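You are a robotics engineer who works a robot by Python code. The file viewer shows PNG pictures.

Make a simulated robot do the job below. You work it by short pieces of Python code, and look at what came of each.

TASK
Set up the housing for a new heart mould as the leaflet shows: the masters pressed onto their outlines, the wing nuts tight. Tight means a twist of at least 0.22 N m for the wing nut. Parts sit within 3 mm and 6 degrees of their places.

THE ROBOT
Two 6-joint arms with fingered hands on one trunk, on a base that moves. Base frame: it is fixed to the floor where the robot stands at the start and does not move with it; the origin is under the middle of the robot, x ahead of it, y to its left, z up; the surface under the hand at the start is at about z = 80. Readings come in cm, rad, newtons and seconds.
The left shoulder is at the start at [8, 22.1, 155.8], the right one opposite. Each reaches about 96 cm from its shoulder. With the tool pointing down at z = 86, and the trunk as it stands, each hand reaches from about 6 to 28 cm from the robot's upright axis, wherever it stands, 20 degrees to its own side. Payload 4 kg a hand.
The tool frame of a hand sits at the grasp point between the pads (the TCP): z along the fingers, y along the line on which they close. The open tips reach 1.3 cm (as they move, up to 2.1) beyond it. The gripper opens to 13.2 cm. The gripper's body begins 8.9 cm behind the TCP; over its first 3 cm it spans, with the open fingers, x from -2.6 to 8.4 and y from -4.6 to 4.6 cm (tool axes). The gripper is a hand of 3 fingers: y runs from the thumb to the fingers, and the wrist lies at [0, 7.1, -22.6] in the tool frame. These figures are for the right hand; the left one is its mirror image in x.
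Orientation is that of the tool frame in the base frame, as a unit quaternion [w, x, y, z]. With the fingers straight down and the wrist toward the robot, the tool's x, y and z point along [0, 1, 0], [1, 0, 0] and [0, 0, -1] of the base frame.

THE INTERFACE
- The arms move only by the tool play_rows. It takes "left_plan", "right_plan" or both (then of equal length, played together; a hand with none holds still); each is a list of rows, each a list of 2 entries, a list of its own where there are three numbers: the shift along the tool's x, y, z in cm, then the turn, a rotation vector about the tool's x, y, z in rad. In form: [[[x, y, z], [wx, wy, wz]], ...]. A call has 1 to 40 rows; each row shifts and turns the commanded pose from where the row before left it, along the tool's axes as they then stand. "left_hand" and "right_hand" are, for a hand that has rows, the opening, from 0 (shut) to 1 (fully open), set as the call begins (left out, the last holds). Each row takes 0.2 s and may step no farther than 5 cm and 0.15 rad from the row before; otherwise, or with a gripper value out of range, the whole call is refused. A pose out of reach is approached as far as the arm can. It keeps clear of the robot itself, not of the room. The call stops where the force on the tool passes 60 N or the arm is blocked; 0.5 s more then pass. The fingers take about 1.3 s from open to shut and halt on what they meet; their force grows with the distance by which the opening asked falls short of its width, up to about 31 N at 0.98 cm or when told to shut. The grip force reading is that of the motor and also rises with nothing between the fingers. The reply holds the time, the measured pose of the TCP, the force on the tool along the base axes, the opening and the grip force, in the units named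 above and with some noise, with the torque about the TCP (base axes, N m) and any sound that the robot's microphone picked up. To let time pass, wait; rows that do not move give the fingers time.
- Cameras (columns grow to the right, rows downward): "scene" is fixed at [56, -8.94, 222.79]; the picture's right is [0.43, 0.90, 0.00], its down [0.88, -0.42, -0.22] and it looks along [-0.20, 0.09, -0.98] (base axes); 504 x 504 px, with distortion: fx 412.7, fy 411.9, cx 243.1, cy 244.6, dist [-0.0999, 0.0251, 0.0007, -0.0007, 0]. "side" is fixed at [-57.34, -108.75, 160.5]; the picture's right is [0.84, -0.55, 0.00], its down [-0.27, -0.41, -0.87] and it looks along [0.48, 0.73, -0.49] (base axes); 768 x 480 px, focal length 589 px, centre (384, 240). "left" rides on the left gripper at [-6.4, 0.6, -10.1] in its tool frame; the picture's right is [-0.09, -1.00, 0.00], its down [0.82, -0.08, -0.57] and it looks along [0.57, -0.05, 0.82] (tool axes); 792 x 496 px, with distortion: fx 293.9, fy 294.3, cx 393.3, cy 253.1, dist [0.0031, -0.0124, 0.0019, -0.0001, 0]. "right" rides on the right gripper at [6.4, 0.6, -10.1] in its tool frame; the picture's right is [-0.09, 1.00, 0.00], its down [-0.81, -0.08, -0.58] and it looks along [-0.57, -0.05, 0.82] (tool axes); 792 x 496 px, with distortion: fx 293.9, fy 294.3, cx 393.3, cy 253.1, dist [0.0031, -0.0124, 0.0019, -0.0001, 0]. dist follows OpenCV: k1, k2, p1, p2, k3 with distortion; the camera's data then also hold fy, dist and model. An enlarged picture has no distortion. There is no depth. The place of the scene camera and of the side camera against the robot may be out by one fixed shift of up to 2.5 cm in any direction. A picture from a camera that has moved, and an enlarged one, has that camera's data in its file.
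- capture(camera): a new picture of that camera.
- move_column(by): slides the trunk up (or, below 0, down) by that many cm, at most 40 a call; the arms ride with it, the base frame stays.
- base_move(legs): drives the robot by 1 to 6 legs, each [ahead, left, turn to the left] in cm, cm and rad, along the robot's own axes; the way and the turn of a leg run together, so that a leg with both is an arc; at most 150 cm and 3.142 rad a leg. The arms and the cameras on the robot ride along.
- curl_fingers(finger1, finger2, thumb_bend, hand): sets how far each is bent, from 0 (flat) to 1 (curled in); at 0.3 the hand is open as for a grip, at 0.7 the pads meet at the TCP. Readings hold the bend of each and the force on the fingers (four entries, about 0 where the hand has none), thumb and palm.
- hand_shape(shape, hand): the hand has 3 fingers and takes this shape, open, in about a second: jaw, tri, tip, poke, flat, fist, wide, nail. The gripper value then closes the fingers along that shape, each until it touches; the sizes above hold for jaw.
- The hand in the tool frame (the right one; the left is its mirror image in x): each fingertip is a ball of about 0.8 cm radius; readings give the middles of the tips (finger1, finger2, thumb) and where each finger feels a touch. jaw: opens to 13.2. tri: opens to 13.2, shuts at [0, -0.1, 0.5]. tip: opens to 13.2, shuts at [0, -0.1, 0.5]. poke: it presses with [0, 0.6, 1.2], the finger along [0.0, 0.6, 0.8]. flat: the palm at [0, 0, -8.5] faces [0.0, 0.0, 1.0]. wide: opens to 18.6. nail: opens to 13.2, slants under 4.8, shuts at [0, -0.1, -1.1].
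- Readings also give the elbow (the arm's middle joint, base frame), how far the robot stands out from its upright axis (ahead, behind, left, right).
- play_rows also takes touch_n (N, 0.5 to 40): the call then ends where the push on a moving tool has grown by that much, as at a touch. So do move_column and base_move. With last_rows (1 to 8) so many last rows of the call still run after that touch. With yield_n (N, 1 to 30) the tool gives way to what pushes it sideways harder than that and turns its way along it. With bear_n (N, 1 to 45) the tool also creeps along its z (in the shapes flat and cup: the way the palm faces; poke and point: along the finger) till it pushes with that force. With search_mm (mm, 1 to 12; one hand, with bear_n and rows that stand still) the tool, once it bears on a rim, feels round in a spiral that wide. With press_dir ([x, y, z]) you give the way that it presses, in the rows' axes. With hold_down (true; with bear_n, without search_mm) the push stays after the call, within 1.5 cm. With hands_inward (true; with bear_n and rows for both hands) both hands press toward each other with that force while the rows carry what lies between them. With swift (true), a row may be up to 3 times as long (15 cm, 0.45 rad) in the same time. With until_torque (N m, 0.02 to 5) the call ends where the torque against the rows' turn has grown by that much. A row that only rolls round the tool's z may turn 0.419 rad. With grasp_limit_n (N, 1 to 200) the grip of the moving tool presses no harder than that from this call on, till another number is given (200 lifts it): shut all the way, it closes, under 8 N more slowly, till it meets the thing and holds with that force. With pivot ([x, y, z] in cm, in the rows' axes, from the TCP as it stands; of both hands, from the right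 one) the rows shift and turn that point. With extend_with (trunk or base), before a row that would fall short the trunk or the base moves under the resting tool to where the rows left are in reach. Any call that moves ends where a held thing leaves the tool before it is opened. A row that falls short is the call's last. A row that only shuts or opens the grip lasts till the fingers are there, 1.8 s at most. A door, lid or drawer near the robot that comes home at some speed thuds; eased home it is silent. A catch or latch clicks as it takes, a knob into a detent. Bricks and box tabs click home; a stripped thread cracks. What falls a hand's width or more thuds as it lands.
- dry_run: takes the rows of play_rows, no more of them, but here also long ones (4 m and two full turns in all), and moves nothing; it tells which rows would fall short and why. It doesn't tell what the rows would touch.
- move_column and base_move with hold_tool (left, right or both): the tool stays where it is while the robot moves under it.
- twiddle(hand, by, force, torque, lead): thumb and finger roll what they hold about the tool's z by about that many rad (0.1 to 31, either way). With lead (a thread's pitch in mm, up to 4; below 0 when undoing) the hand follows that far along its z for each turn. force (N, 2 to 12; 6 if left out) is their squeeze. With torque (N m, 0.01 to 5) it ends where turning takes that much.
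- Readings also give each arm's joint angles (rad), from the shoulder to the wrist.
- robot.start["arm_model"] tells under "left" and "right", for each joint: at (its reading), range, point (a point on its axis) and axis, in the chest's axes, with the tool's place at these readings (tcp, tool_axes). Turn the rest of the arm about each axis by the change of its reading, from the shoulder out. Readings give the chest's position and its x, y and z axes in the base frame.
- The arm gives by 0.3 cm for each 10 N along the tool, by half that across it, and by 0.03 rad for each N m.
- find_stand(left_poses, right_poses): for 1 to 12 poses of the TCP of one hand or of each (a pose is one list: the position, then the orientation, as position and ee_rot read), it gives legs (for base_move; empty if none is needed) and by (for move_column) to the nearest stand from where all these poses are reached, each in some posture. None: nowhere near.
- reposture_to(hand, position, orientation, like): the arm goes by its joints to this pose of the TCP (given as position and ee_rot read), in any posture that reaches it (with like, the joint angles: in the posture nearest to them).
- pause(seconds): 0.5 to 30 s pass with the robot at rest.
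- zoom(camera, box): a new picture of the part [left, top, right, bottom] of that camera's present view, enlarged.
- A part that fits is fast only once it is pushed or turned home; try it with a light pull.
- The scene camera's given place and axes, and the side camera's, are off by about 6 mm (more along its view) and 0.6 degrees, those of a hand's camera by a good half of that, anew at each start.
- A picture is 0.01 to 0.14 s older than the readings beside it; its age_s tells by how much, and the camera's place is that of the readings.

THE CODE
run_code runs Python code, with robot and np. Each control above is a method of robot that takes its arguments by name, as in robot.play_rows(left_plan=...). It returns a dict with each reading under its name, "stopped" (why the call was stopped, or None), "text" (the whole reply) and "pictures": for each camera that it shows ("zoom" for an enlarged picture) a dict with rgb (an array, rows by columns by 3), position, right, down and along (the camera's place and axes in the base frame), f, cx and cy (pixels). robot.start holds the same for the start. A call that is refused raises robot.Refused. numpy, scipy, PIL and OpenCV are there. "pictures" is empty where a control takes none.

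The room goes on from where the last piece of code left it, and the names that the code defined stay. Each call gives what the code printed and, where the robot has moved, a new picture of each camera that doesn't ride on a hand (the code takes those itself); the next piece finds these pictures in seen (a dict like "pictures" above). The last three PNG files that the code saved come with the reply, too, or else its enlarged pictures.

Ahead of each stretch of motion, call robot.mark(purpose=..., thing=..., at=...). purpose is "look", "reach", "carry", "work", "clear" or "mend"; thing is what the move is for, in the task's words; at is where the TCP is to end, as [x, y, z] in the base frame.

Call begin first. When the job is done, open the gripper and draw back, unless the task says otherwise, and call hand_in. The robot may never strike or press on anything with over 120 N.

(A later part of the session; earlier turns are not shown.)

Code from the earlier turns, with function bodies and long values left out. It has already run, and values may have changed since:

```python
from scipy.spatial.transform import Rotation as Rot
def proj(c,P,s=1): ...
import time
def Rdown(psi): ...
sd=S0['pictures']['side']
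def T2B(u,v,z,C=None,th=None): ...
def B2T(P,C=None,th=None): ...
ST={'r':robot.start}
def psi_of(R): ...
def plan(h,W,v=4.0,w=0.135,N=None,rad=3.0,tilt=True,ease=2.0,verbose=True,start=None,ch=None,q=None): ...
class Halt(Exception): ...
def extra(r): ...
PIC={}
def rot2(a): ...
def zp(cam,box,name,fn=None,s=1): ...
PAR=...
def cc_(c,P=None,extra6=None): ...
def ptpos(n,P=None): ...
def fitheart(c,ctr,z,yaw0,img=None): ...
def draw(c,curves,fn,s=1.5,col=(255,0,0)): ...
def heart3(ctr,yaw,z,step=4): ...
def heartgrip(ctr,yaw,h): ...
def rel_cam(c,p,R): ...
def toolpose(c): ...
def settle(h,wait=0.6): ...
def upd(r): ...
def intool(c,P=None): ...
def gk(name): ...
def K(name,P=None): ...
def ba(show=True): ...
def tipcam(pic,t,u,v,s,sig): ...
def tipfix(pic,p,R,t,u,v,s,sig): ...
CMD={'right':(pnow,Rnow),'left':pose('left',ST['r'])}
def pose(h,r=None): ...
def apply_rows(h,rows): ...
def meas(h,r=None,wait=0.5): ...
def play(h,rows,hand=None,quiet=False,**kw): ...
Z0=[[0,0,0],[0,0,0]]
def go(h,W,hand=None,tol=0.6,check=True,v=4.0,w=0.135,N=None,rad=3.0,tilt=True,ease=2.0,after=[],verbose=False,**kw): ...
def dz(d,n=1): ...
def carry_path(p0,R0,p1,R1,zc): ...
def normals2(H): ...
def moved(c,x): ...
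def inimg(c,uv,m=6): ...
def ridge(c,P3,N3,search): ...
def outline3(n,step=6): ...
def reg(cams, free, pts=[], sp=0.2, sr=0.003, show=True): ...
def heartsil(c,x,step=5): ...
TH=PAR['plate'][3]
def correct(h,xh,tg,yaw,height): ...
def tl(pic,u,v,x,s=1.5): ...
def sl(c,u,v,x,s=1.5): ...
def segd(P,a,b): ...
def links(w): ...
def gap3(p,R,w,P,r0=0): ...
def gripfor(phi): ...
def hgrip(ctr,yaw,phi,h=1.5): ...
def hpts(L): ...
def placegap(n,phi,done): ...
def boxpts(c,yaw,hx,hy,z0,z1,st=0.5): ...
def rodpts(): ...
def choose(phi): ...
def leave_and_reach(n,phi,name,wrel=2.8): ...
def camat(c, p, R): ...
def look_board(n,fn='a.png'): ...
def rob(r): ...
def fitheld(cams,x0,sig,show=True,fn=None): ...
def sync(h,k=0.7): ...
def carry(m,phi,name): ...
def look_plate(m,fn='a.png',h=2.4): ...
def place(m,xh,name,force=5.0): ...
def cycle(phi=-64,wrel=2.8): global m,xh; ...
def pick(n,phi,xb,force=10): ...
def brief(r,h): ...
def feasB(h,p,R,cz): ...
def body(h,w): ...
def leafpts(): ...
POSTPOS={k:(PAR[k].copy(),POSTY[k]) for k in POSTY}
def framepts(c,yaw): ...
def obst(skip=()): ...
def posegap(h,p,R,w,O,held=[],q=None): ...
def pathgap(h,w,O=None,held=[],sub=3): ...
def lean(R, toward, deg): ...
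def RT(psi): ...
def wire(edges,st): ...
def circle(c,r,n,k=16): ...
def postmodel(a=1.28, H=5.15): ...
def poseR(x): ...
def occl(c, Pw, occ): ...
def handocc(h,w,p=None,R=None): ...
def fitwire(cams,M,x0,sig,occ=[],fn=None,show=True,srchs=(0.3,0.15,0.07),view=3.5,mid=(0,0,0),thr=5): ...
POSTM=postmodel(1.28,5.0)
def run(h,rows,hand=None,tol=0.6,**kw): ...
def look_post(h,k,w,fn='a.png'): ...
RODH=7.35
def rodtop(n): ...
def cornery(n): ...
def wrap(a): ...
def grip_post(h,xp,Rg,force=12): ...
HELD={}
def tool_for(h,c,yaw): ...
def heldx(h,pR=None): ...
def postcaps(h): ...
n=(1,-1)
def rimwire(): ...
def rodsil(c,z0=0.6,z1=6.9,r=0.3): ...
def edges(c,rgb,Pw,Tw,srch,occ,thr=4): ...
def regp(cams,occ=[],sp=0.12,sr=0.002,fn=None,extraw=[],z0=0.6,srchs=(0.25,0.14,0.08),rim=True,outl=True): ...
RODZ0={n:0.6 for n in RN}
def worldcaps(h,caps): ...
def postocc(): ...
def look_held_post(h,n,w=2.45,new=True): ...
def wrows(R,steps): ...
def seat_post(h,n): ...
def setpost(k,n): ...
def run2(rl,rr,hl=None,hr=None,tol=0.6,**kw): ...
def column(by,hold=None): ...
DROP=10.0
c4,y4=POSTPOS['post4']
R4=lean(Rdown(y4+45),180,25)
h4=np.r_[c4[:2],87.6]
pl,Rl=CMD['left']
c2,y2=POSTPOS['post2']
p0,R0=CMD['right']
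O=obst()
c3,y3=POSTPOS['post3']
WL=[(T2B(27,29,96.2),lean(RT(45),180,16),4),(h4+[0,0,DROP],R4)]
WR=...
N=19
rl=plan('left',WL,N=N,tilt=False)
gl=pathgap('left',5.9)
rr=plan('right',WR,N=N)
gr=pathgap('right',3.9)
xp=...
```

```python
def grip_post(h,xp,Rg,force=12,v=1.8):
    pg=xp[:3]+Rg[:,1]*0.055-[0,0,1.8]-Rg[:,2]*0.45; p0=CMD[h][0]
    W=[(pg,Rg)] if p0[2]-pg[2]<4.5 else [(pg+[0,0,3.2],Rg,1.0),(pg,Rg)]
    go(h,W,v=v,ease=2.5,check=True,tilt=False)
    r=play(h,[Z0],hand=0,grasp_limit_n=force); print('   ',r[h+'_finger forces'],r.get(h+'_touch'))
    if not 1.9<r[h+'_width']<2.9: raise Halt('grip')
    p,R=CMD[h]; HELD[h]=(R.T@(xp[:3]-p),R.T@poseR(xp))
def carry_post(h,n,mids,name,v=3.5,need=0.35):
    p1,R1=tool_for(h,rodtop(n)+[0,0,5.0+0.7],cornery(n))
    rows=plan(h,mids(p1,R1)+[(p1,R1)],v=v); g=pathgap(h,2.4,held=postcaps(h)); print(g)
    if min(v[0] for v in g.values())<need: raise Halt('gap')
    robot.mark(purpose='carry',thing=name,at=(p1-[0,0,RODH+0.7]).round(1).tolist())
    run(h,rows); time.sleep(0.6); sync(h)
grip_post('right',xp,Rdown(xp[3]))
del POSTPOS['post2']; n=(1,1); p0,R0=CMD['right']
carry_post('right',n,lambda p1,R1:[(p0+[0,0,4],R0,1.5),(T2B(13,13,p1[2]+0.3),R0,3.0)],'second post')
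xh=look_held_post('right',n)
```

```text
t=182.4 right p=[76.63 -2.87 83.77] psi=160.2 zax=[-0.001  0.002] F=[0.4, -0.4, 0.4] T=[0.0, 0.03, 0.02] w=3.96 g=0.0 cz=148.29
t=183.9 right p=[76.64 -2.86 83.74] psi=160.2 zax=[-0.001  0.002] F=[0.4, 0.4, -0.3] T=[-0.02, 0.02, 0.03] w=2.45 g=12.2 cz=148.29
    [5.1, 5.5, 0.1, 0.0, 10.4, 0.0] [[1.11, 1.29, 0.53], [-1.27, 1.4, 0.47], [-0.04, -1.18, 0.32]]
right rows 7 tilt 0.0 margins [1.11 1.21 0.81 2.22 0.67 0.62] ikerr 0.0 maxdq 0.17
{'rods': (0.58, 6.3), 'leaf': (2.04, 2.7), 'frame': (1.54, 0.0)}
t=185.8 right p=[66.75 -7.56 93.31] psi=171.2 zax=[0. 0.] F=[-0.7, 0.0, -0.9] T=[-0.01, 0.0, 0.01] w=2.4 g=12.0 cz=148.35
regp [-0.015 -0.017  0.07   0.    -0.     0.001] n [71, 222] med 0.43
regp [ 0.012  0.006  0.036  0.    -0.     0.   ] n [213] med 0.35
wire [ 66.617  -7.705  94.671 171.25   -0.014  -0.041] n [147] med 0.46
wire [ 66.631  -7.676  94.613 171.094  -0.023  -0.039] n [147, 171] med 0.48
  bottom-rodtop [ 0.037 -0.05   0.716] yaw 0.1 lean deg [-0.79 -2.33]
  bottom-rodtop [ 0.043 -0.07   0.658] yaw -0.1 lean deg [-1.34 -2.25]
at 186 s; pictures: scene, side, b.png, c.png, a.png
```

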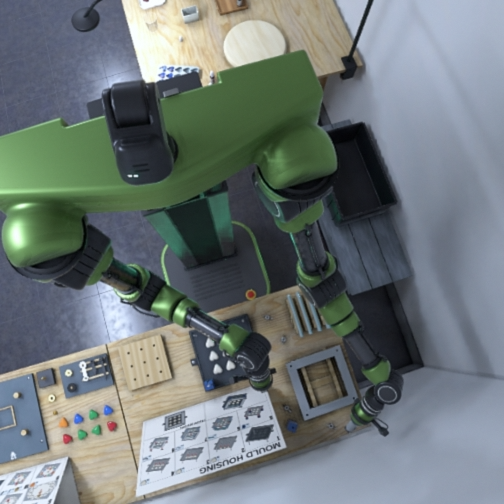

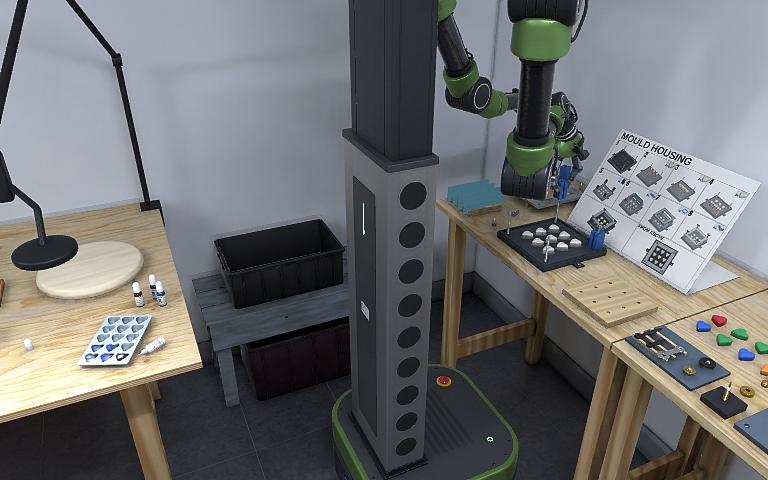

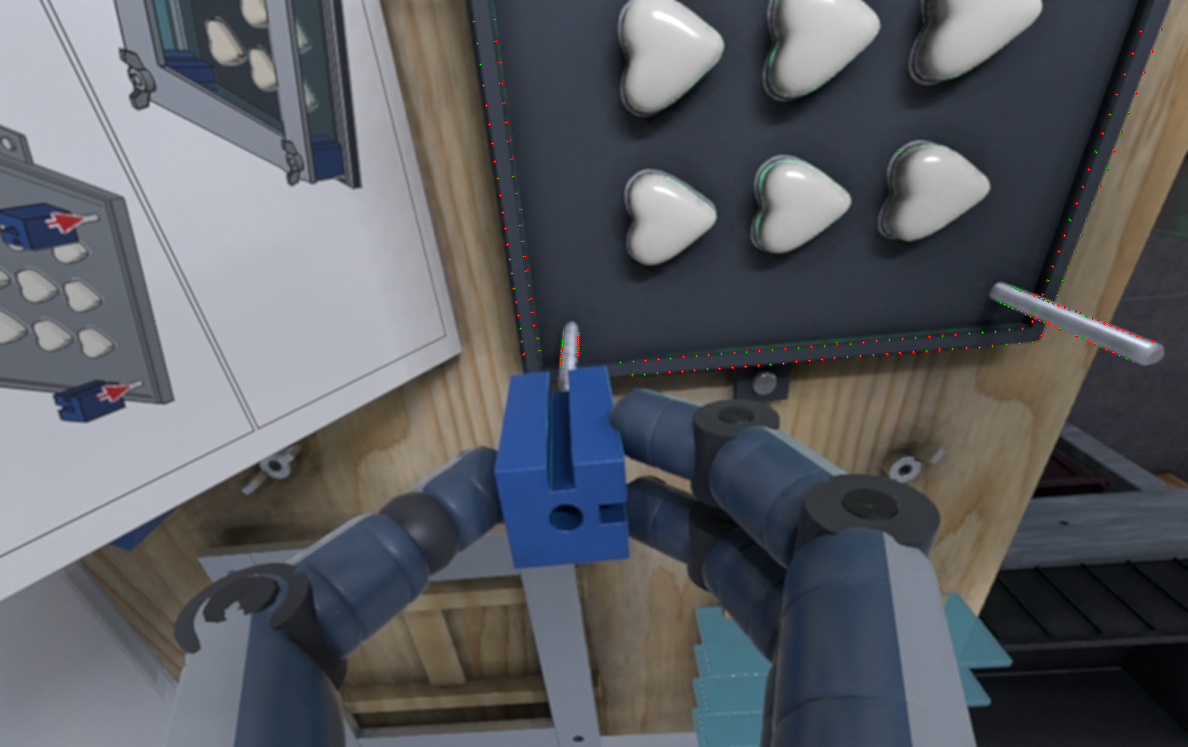

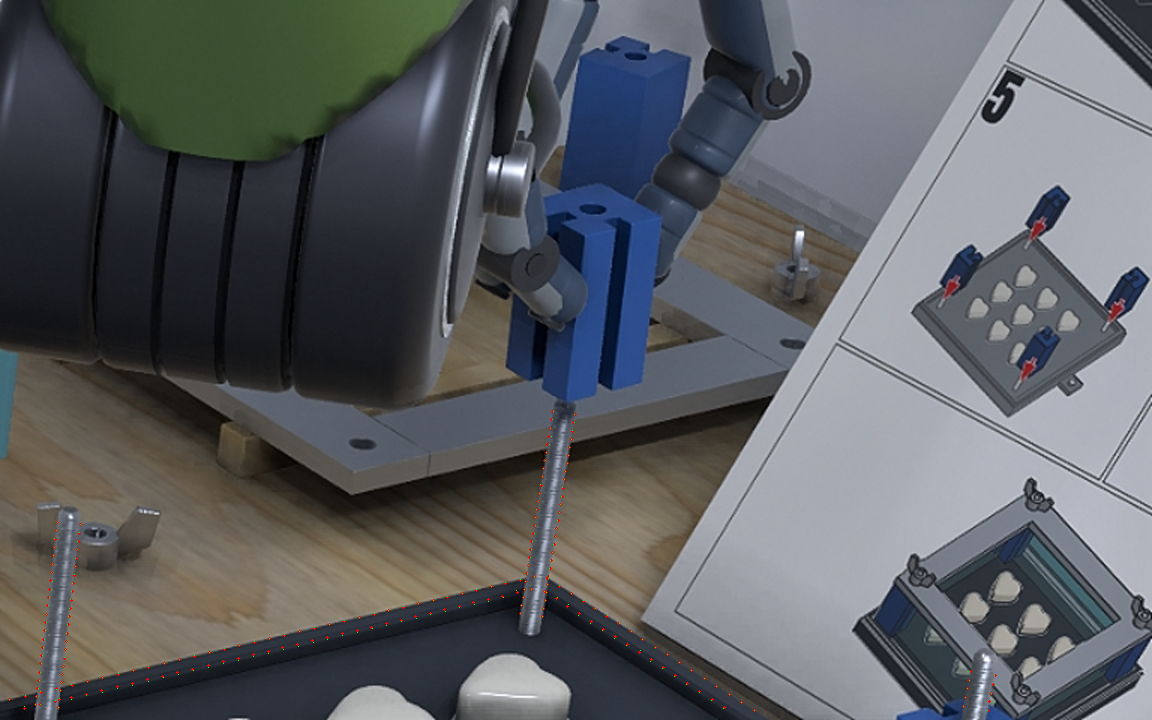

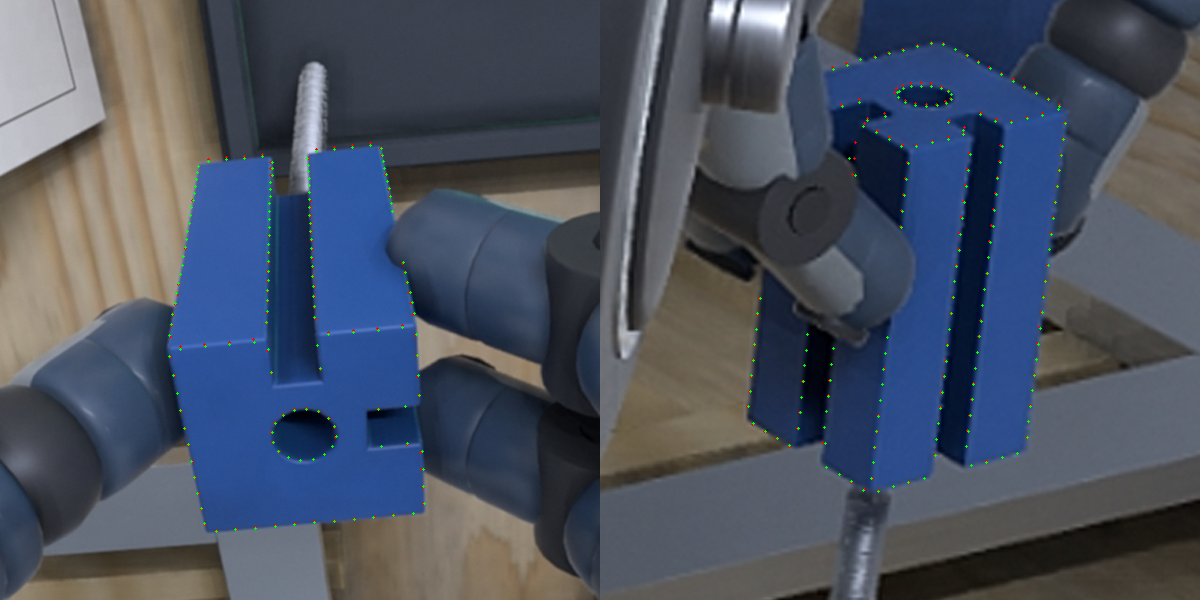

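```python
hgt=seat_post('right',n)
xp4=look_post('left','post4',3.9,'b.png')
```

```text
t=192.1 right p=[66.95 -7.6  85.45] psi=171.3 zax=[-0.039  0.021] F=[-3.1, 1.2, 0.9] T=[0.02, -0.02, 0.01] w=2.39 g=11.6 cz=148.35
    ["stopped in row 29 (right hand): the force on the tool changed by as much as was asked; the commanded pose now lies on the row's line, as far along as the tool got"]
   height 0.12 [6.1, 6.5, 0.0, 0.0, 9.9, 0.0]
wire [95.467 14.801 84.918  9.562  0.    -0.   ] n [62] med 0.59
  vs model [ 0.007  0.309 -0.047] 0.8
at 192 s; pictures: scene, side, c.png, a.png, b.png
```

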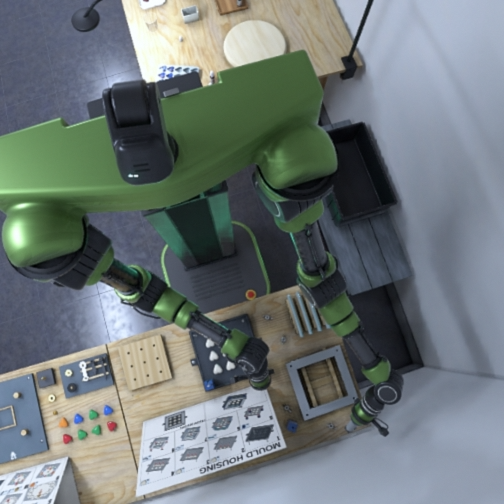

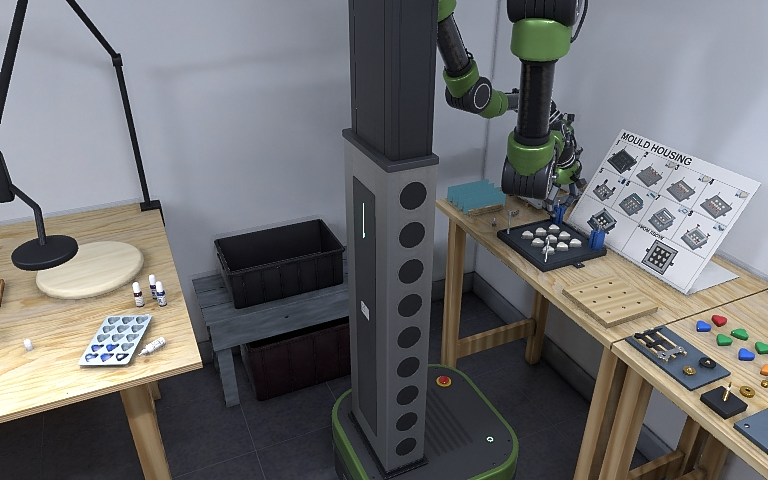

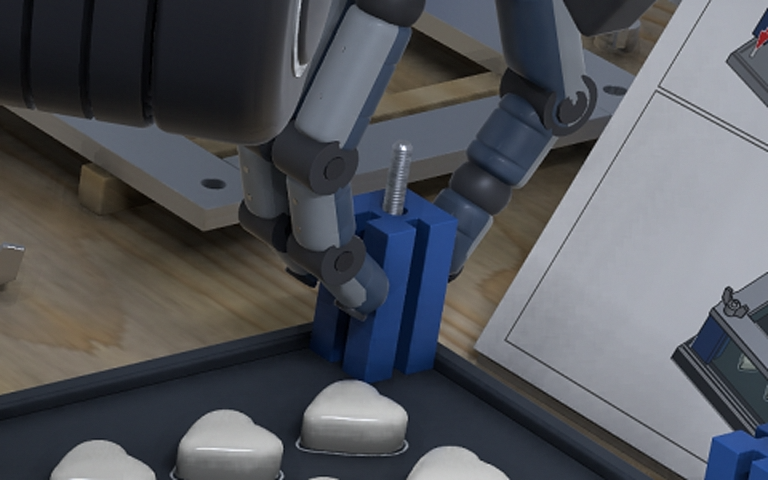

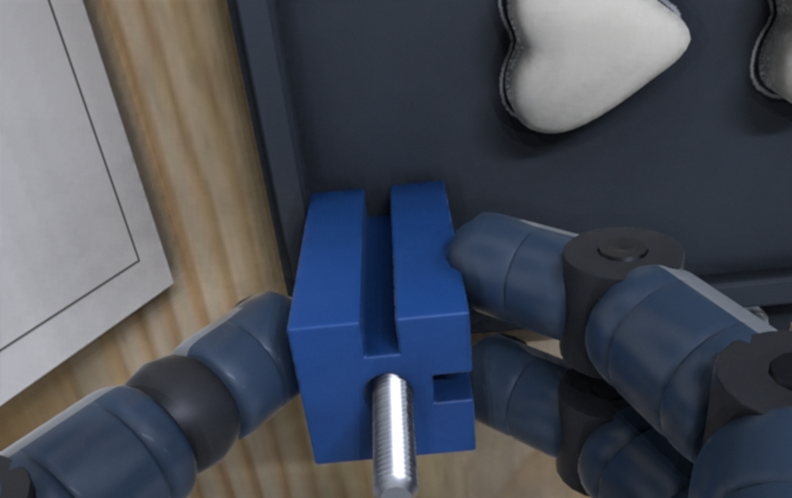

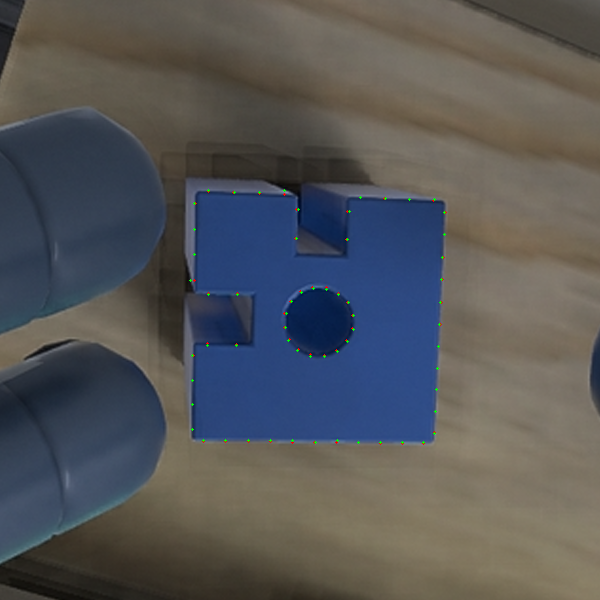

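```python
setpost('post2',(1,1))
c=zp('left',[280,150,500,288],'L1_tips','a.png',1.5); print(ST['r']['left_fingertips'])
print(proj(intool(c),[(-1.2,2.70,.48),(1.2,2.70,.48),(0,-2.81,.4)],1.5))
print('right, same opening',proj(intool(PIC['Rb0_tips']),[(1.2,2.72,.48),(-1.2,2.72,.48),(0,-2.83,.4)],1.5))
zp('left',[100,60,700,436],'L1_wide','b.png',1.5)
```

```text
[[-1.22, 2.73, 0.54], [1.25, 2.68, 0.49], [-0.05, -2.82, 0.5]]
[[243.07  297.304]
 [254.741 551.195]
 [917.276 487.898]]
right, same opening [[828.786 309.819]
 [823.768 562.874]
 [155.793 496.174]]
at 192 s; pictures: a.png, b.png
```

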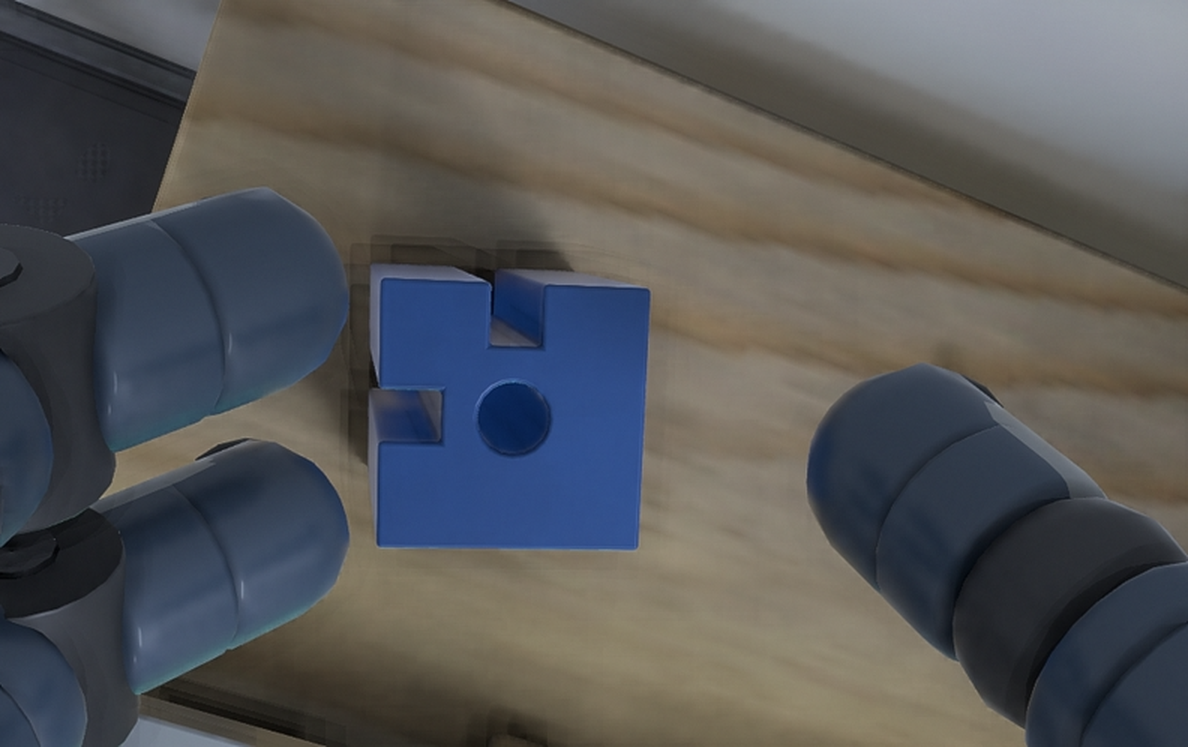

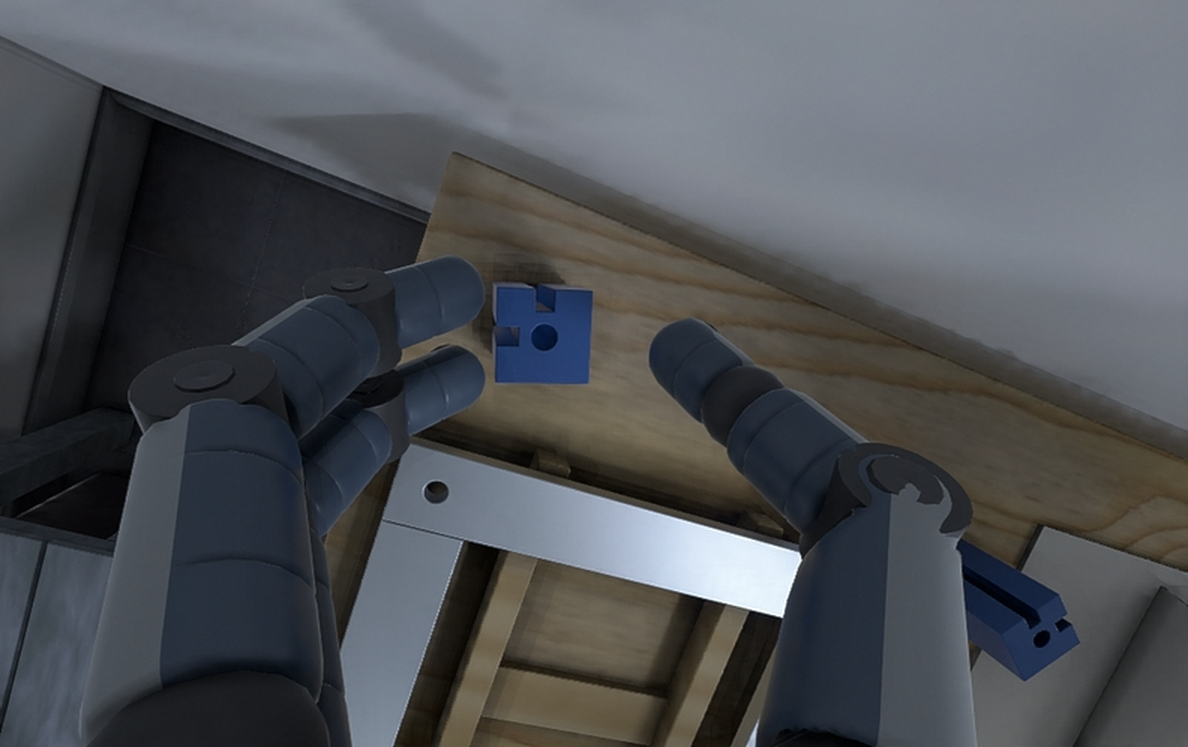

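```python
PAR['left'][1]+=0.05
xp4=look_post('left','post4',3.9,'b.png')
p0,R0=CMD['right']
Rg=lean(Rdown(xp4[3]+90),180,25); pg=xp4[:3]+Rg[:,1]*0.055-[0,0,1.8]-Rg[:,2]*0.45
WR=[(np.r_[p0[:2],91.5],Rdown(psi_of(R0)),1.0),(T2B(2,-6,93),RT(125),5),(T2B(2,-25,91),RT(50),6),(T2B(4,-42,90),RT(-30),6),(T2B(2,-46,92),RT(-90))]
rr=plan('right',WR); N=len(rr); print(pathgap('right',3.9),ST['path_right'][2][-1])
rl=plan('left',[(pg+[0,0,2],Rg,0.5),(pg,Rg)],v=0.8,tilt=False); print(pathgap('left',3.9))
rl=[Z0]*(N-len(rl))+rl
print(robot.dry_run(left_plan=rl,right_plan=rr)['text'])
P,R,Q=ST['path_right']; print(np.degrees(np.arccos(-R.as_matrix()[:,2,2])).round(0))
```

```text
wire [95.419 14.791 84.921  9.538  0.    -0.   ] n [62] med 0.57
  vs model [-0.041  0.299 -0.044] 0.8
right rows 40 tilt 29.7 margins [ 1.01  0.89  0.54  2.14 -0.21  0.69] ikerr 0.0 maxdq 0.13
{'rods': (1.74, 1.3), 'hearts': (1.93, 0.0), 'leaf': (3.13, 0.0), 'post2': (0.69, 0.7)} [ 0.854  0.189  1.555  0.569 -2.222  0.969  0.   ]
left rows 8 tilt 0.0 margins [1.55 1.59 0.72 1.88 0.82 1.86] ikerr 0.01 maxdq 0.04
{'wall': (2.89, 0.3), 'frame': (1.83, 8.0), 'post4': (0.45, 5.0)}
right hand would fall short: row 38, 39, 40 (row 38: joint 5 at its end (1 is at the shoulder); short by 0.1 cm and 0.087 rad; the last pose is in reach with the trunk moved by 10.0 cm; with extend_with the robot looks for a place from which the rows are in reach)
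left fingertips at the last pose, as now bent (base frame): [[96.1, 17.6, 83.3], [93.9, 17.2, 82.3], [95.7, 12.0, 83.6]]
right fingertips at the last pose, as now bent (base frame): [[53.4, -62.4, 91.2], [51.0, -62.0, 91.3], [52.8, -58.5, 91.5]]
code58:11: RuntimeWarning: invalid value encountered in arccos
  P,R,Q=ST['path_right']; print(np.degrees(np.arccos(-R.as_matrix()[:,2,2])).round(0))
[ 2.  1.  0. nan nan nan nan  0.  0.  0.  0.  1.  2.  4.  6.  8. 10. 13. 15. 17. 19. 21. 23. 24. 26. 27. 28. 29. 29. 30. 30. 30. 29. 29. 28. 26. 25. 20. 12.
  5.  0.]
at 192 s; pictures: scene, side, b.png
```

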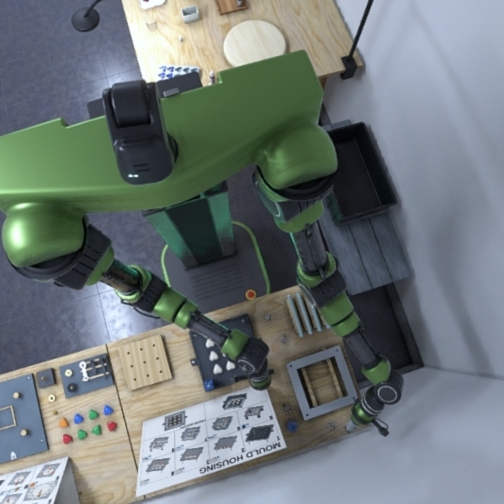

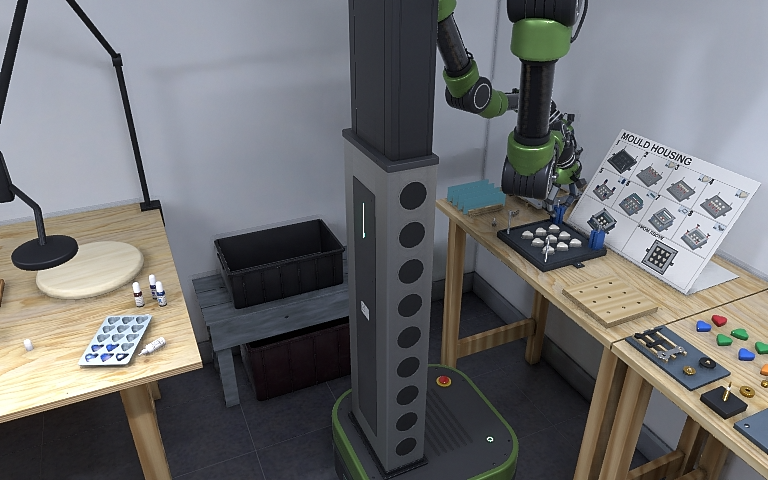

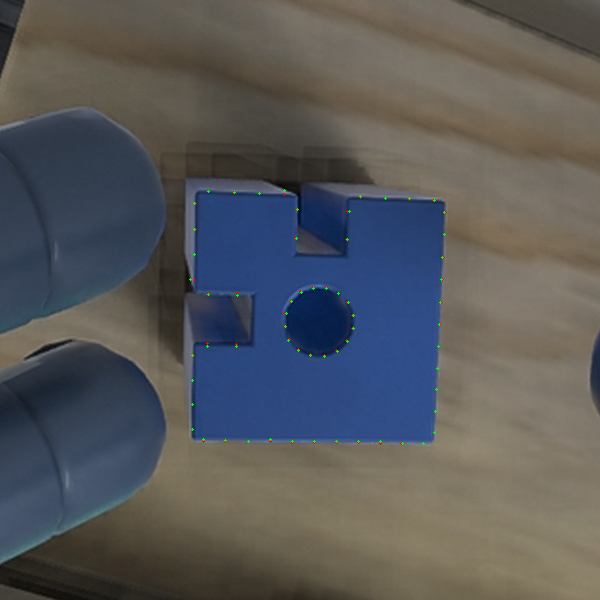

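```python
WR=[(np.r_[p0[:2],91.5],Rdown(psi_of(R0)),1.0),(T2B(2,-6,93.5),RT(125),5),(T2B(3,-25,92),lean(RT(60),175,18),6),(T2B(6,-46,91),lean(RT(-10),143,30))]
rr=plan('right',WR); N=len(rr); g=pathgap('right',3.9); print(g)
rl=plan('left',[(pg+[0,0,2],Rg,0.5),(pg,Rg)],v=0.8,tilt=False); rl=[Z0]*(N-len(rl))+rl
robot.mark(purpose='clear',thing='second post',at=np.r_[p0[:2],91.5].round(1).tolist())
assert 'every row' in robot.dry_run(left_plan=rl,right_plan=rr)['text']
play('right',[Z0],hand=3.9/13.2,quiet=True)
robot.mark(purpose='reach',thing='third post (left hand), right hand goes aside',at=pg.round(1).tolist())
run2(rl,rr)
h='left'
r=play(h,[Z0],hand=0,grasp_limit_n=12); print('   ',r[h+'_finger forces'],r.get(h+'_touch'))
p,R=CMD[h]; HELD[h]=(R.T@(xp4[:3]-p),R.T@poseR(xp4))
zp('left',[250,120,550,308],'t1','a.png',1.0)
```

```text
right rows 29 tilt 0.0 margins [1.12 0.87 0.51 2.14 0.12 0.67] ikerr 0.01 maxdq 0.1
{'rods': (1.83, 2.3), 'hearts': (1.93, 0.0), 'leaf': (3.13, 0.0), 'post2': (0.7, 1.0)}
left rows 8 tilt 0.0 margins [1.55 1.59 0.72 1.88 0.82 1.86] ikerr 0.01 maxdq 0.04
t=200.4 left p=[95.25 14.86 83.64] psi=97.9 zax=[ 0.415 -0.06 ] F=[0.8, 0.1, 0.7] T=[-0.01, -0.03, -0.01] w=3.87 g=0.0 cz=148.28
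t=200.4 right p=[ 56.41 -60.91  90.74] psi=-15.5 zax=[ 0.348 -0.354] F=[-0.6, 0.3, -0.3] T=[-0.01, 0.03, 0.01] w=3.84 g=0.1 cz=148.28
t=201.9 left p=[95.26 14.86 83.66] psi=97.9 zax=[ 0.415 -0.06 ] F=[0.1, -0.2, 0.7] T=[0.02, -0.01, -0.01] w=2.45 g=11.9 cz=148.28
    [4.9, 5.0, 0.0, 0.0, 9.9, 0.0] [[-1.05, 1.44, 0.53], [1.19, 1.53, 0.52], [0.04, -1.16, 0.27]]
at 202 s; pictures: scene, side, a.png
```

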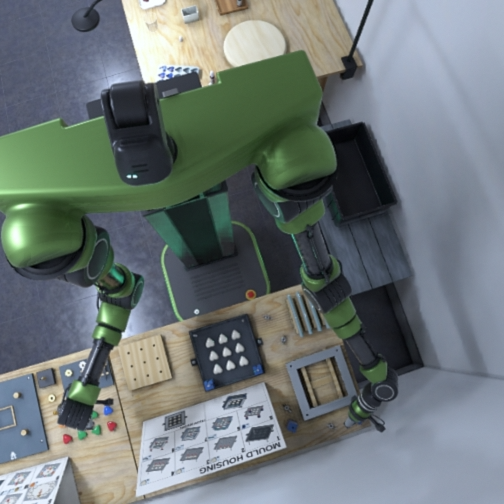

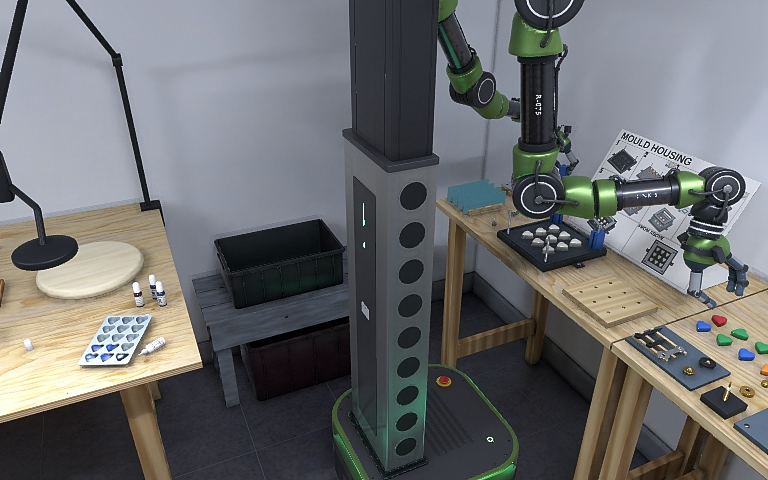

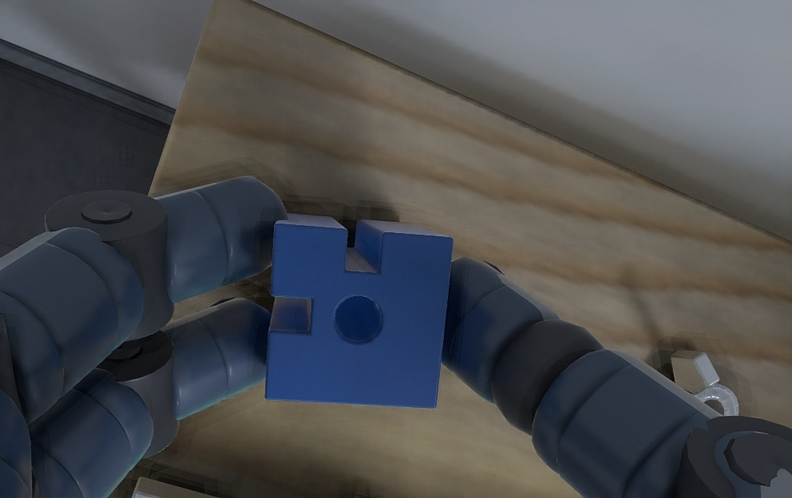

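```python
del POSTPOS['post4']; n=(-1,-1); p0,R0=CMD['left']
carry_post('left',n,lambda p1,R1:[(p0+[0,0,5],R0,2.5),(T2B(12,22,p1[2]+0.8),R0,8.0),(T2B(-3,2,p1[2]+1.0),R1,5.0)],'third post',v=4.0)
xh=look_held_post('left',n)
```

```text
left rows 19 tilt 0.0 margins [0.75 0.69 0.4  1.88 0.7  0.52] ikerr 0.01 maxdq 0.23
{'rods': (0.61, 18.3), 'wall': (3.04, 0.7), 'frame': (1.71, 0.0)}
t=206.9 left p=[ 47.95 -21.31  93.21] psi=79.7 zax=[ 0.372 -0.189] F=[0.2, -0.4, -0.2] T=[-0.02, -0.02, -0.02] w=2.45 g=12.0 cz=148.36
regp [-0.052 -0.092  0.027 -0.    -0.    -0.001] n [24, 158] med 0.43
regp [-0.03  -0.034 -0.035 -0.     0.     0.   ] n [421] med 0.58
wire [ 48.061 -21.265  94.611  -9.657  -0.007  -0.008] n [62] med 0.44
wire [ 48.066 -21.256  94.628  -9.555  -0.037  -0.003] n [62, 87] med 0.36
  bottom-rodtop [0.026 0.101 0.652] yaw -0.8 lean deg [-0.43 -0.48]
  bottom-rodtop [ 0.005 -0.036  0.671] yaw -0.7 lean deg [-2.09 -0.16]
at 207 s; pictures: scene, side, b.png, c.png, a.png
```

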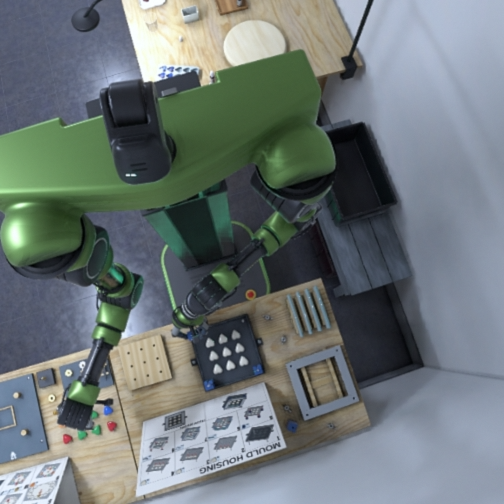

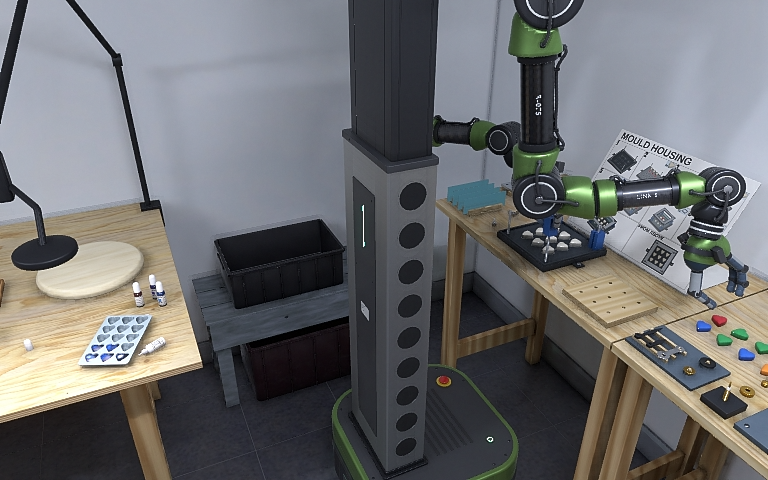

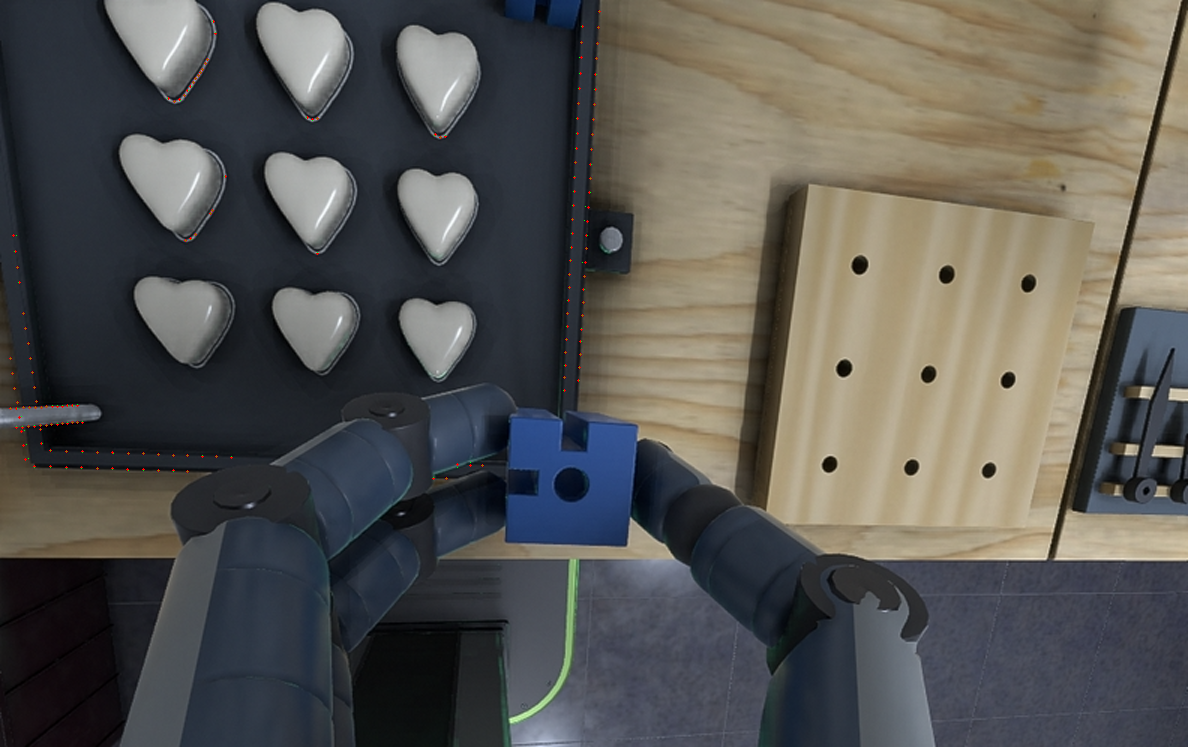

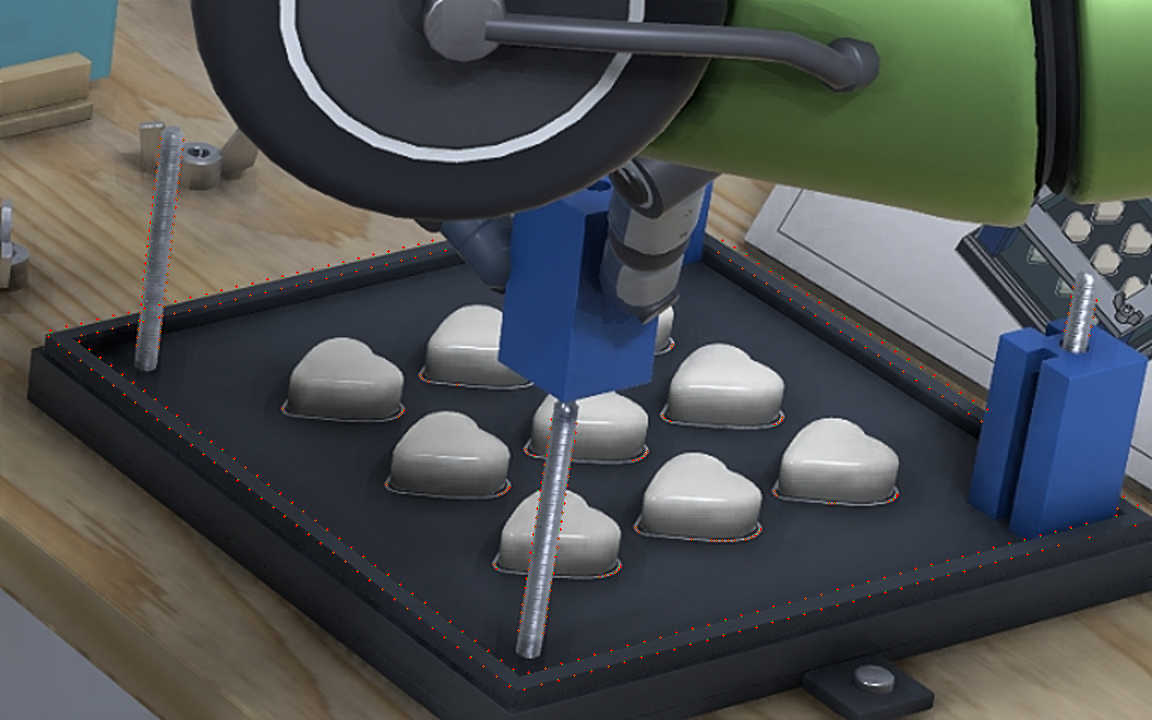

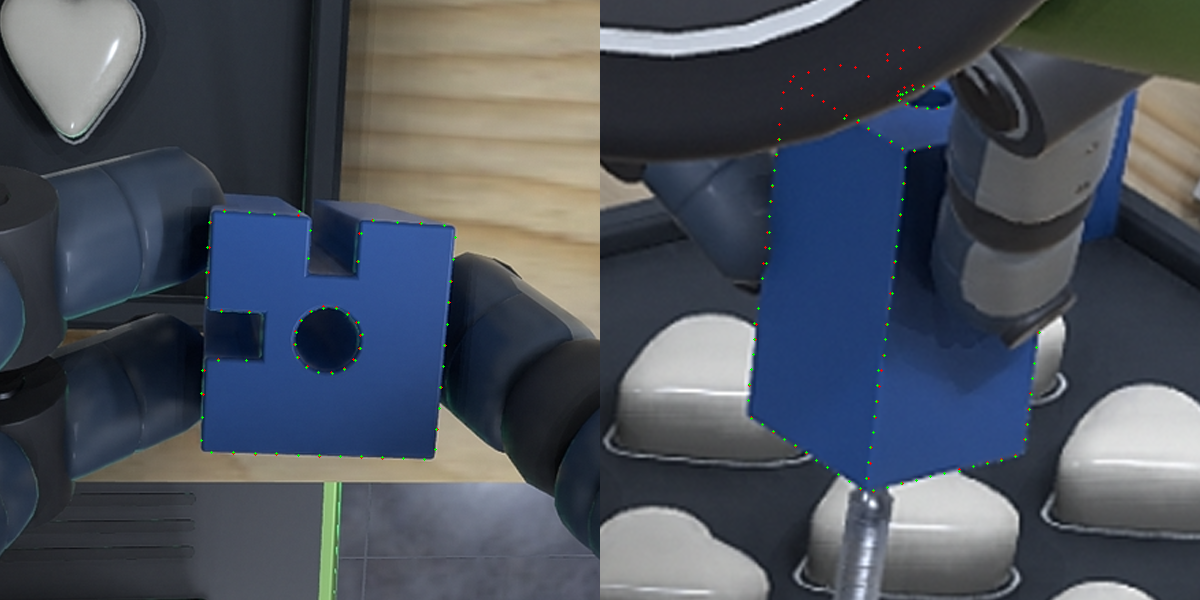

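```python
PIC['L2_wide']=PIC['t2']
hgt=seat_post('left',n)
```

```text
t=212.5 left p=[ 48.03 -21.39  85.58] psi=80.3 zax=[ 0.377 -0.152] F=[1.4, 0.5, -0.4] T=[-0.01, 0.0, 0.0] w=2.46 g=12.4 cz=148.36
    ["stopped in row 25 (left hand): the force on the tool changed by as much as was asked; the commanded pose now lies on the row's line, as far along as the tool got"]
   height 0.27 [5.2, 5.9, 0.0, 0.0, 10.1, 0.0]
at 212 s; pictures: scene, side, c.png, a.png
```

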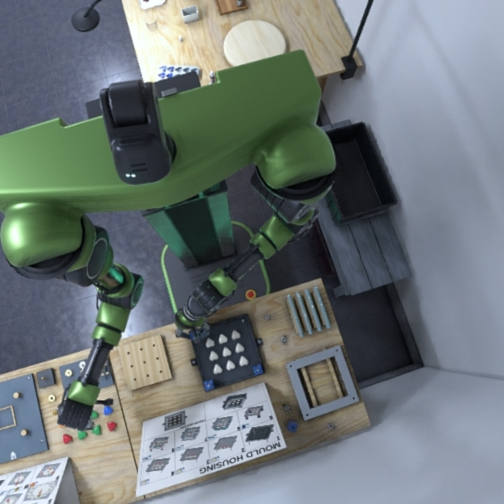

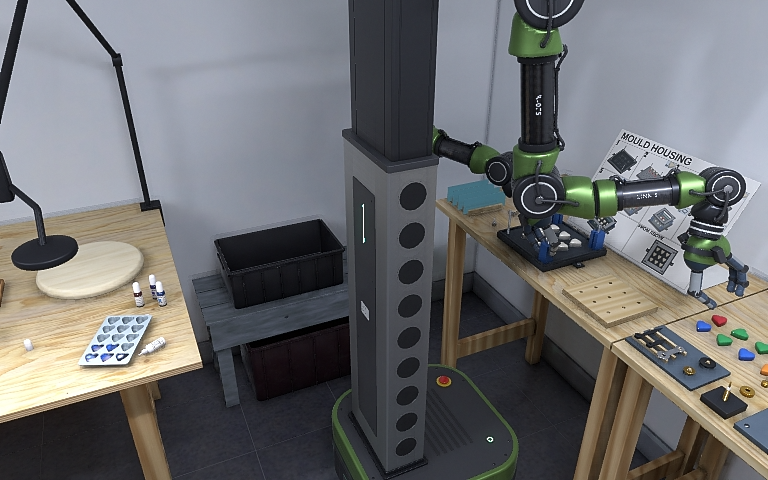

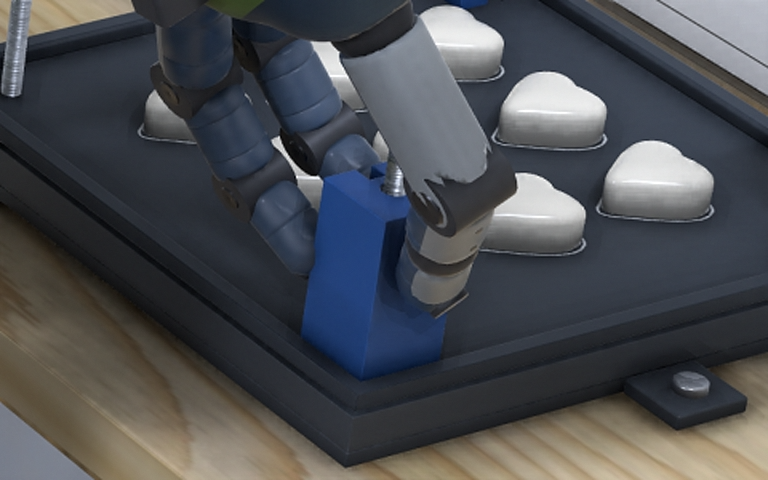

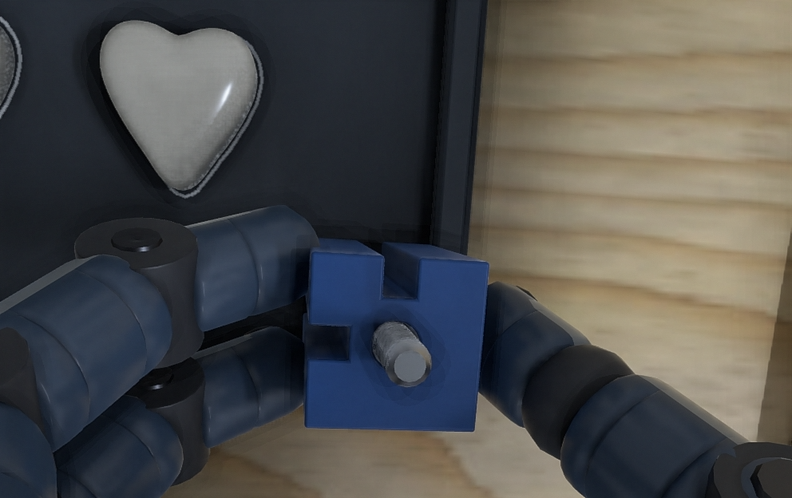

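```python
cs=K('t3'); occ=handocc('left',2.45); x2=regp([cs],occ+[(a,b,r+0.45) for a,b,r in worldcaps('left',postcaps('left'))],sp=0.1,sr=1e-5,z0={**RODZ0,n:7}); cs=moved(cs,x2)
x=fitwire([cs,camat(PIC['t1'],*CMD['left'])],POSTM,heldx('left'),[.25,.25,.3,3,.03,.03],occ=occ,fn='a.png',mid=(0,0,-3),view=4,srchs=(0.25,0.12,0.06))
print(x[:3]+poseR(x)@[0,0,-5]-ptpos(('rodbot',)+n),wrap(x[3]-cornery(n)),np.degrees(x[4:]))
```

```text
regp [-0.041 -0.036 -0.031  0.     0.    -0.   ] n [210] med 0.87
wire [ 48.131 -21.361  86.795  -8.595   0.025  -0.034] n [102, 60] med 0.62
[0.227 0.168 0.19 ] 0.23128223080414045 [ 1.44  -1.972]
at 212 s; pictures: a.png
```

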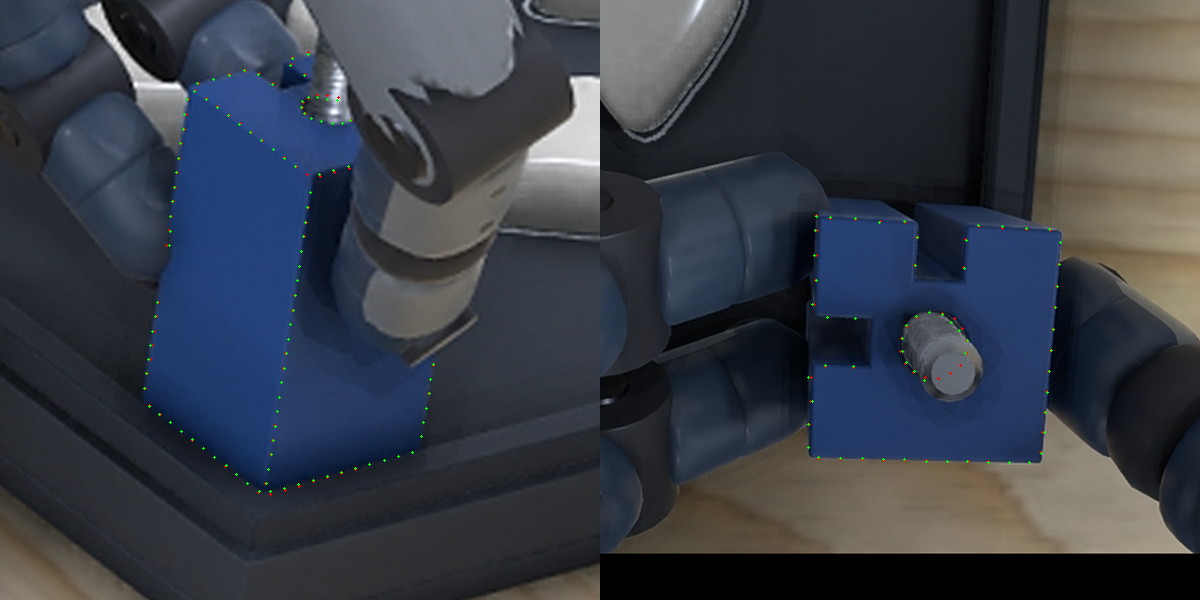

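```python
setpost('post4',(-1,-1))
c3,y3=POSTPOS['post3']; ps3=y3+135; R3=lean(Rdown(ps3),ps3-90-TH,9); p0,R0=CMD['left']
W=[(np.r_[p0[:2],91.8],R0,1.0),(T2B(10,17,93),lean(RT(120),180,5),8),(T2B(27,17.5,90),R3,2.5),(np.r_[c3[:2]+[0.02,0.2],87.3],R3)]
rows=plan('left',W); g=pathgap('left',3.9); print(g)
if min(v[0] for k,v in g.items())>0.3 and g['leaf'][0]>1.2:
    robot.mark(purpose='clear',thing='third post',at=np.r_[p0[:2],91.8].round(1).tolist())
    assert 'every row' in robot.dry_run(left_plan=rows)['text']
    play('left',[Z0],hand=3.9/13.2,quiet=True)
    robot.mark(purpose='reach',thing='fourth post',at=np.r_[c3[:2],83.7].round(1).tolist())
    run('left',rows); time.sleep(0.5); sync('left')
    xp=look_post('left','post3',3.9,'b.png')
    zp('side',[520,215,620,278],'t3','c.png',1.5); zp('scene',[186,310,270,394],'t4','a.png',2)
```

```text
left rows 17 tilt 0.0 margins [0.74 0.79 0.49 2.28 0.69 0.5 ] ikerr 0.0 maxdq 0.21
{'rods': (1.66, 2.3), 'hearts': (2.02, 0.0), 'leaf': (2.25, 17.0), 'wall': (3.38, 17.0), 'post3': (1.51, 17.0), 'post4': (0.67, 1.0)}
t=217.5 left p=[88.08 -5.59 87.18] psi=134.0 zax=[-0.122 -0.112] F=[0.6, -0.5, -0.2] T=[-0.03, -0.02, 0.03] w=3.87 g=0.2 cz=148.41
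wire [ 87.934  -5.598  84.828 -45.04   -0.001   0.   ] n [145] med 0.67
  vs model [-0.054  0.065 -0.196] 0.8
at 217 s; pictures: scene, side, b.png, c.png, a.png
```

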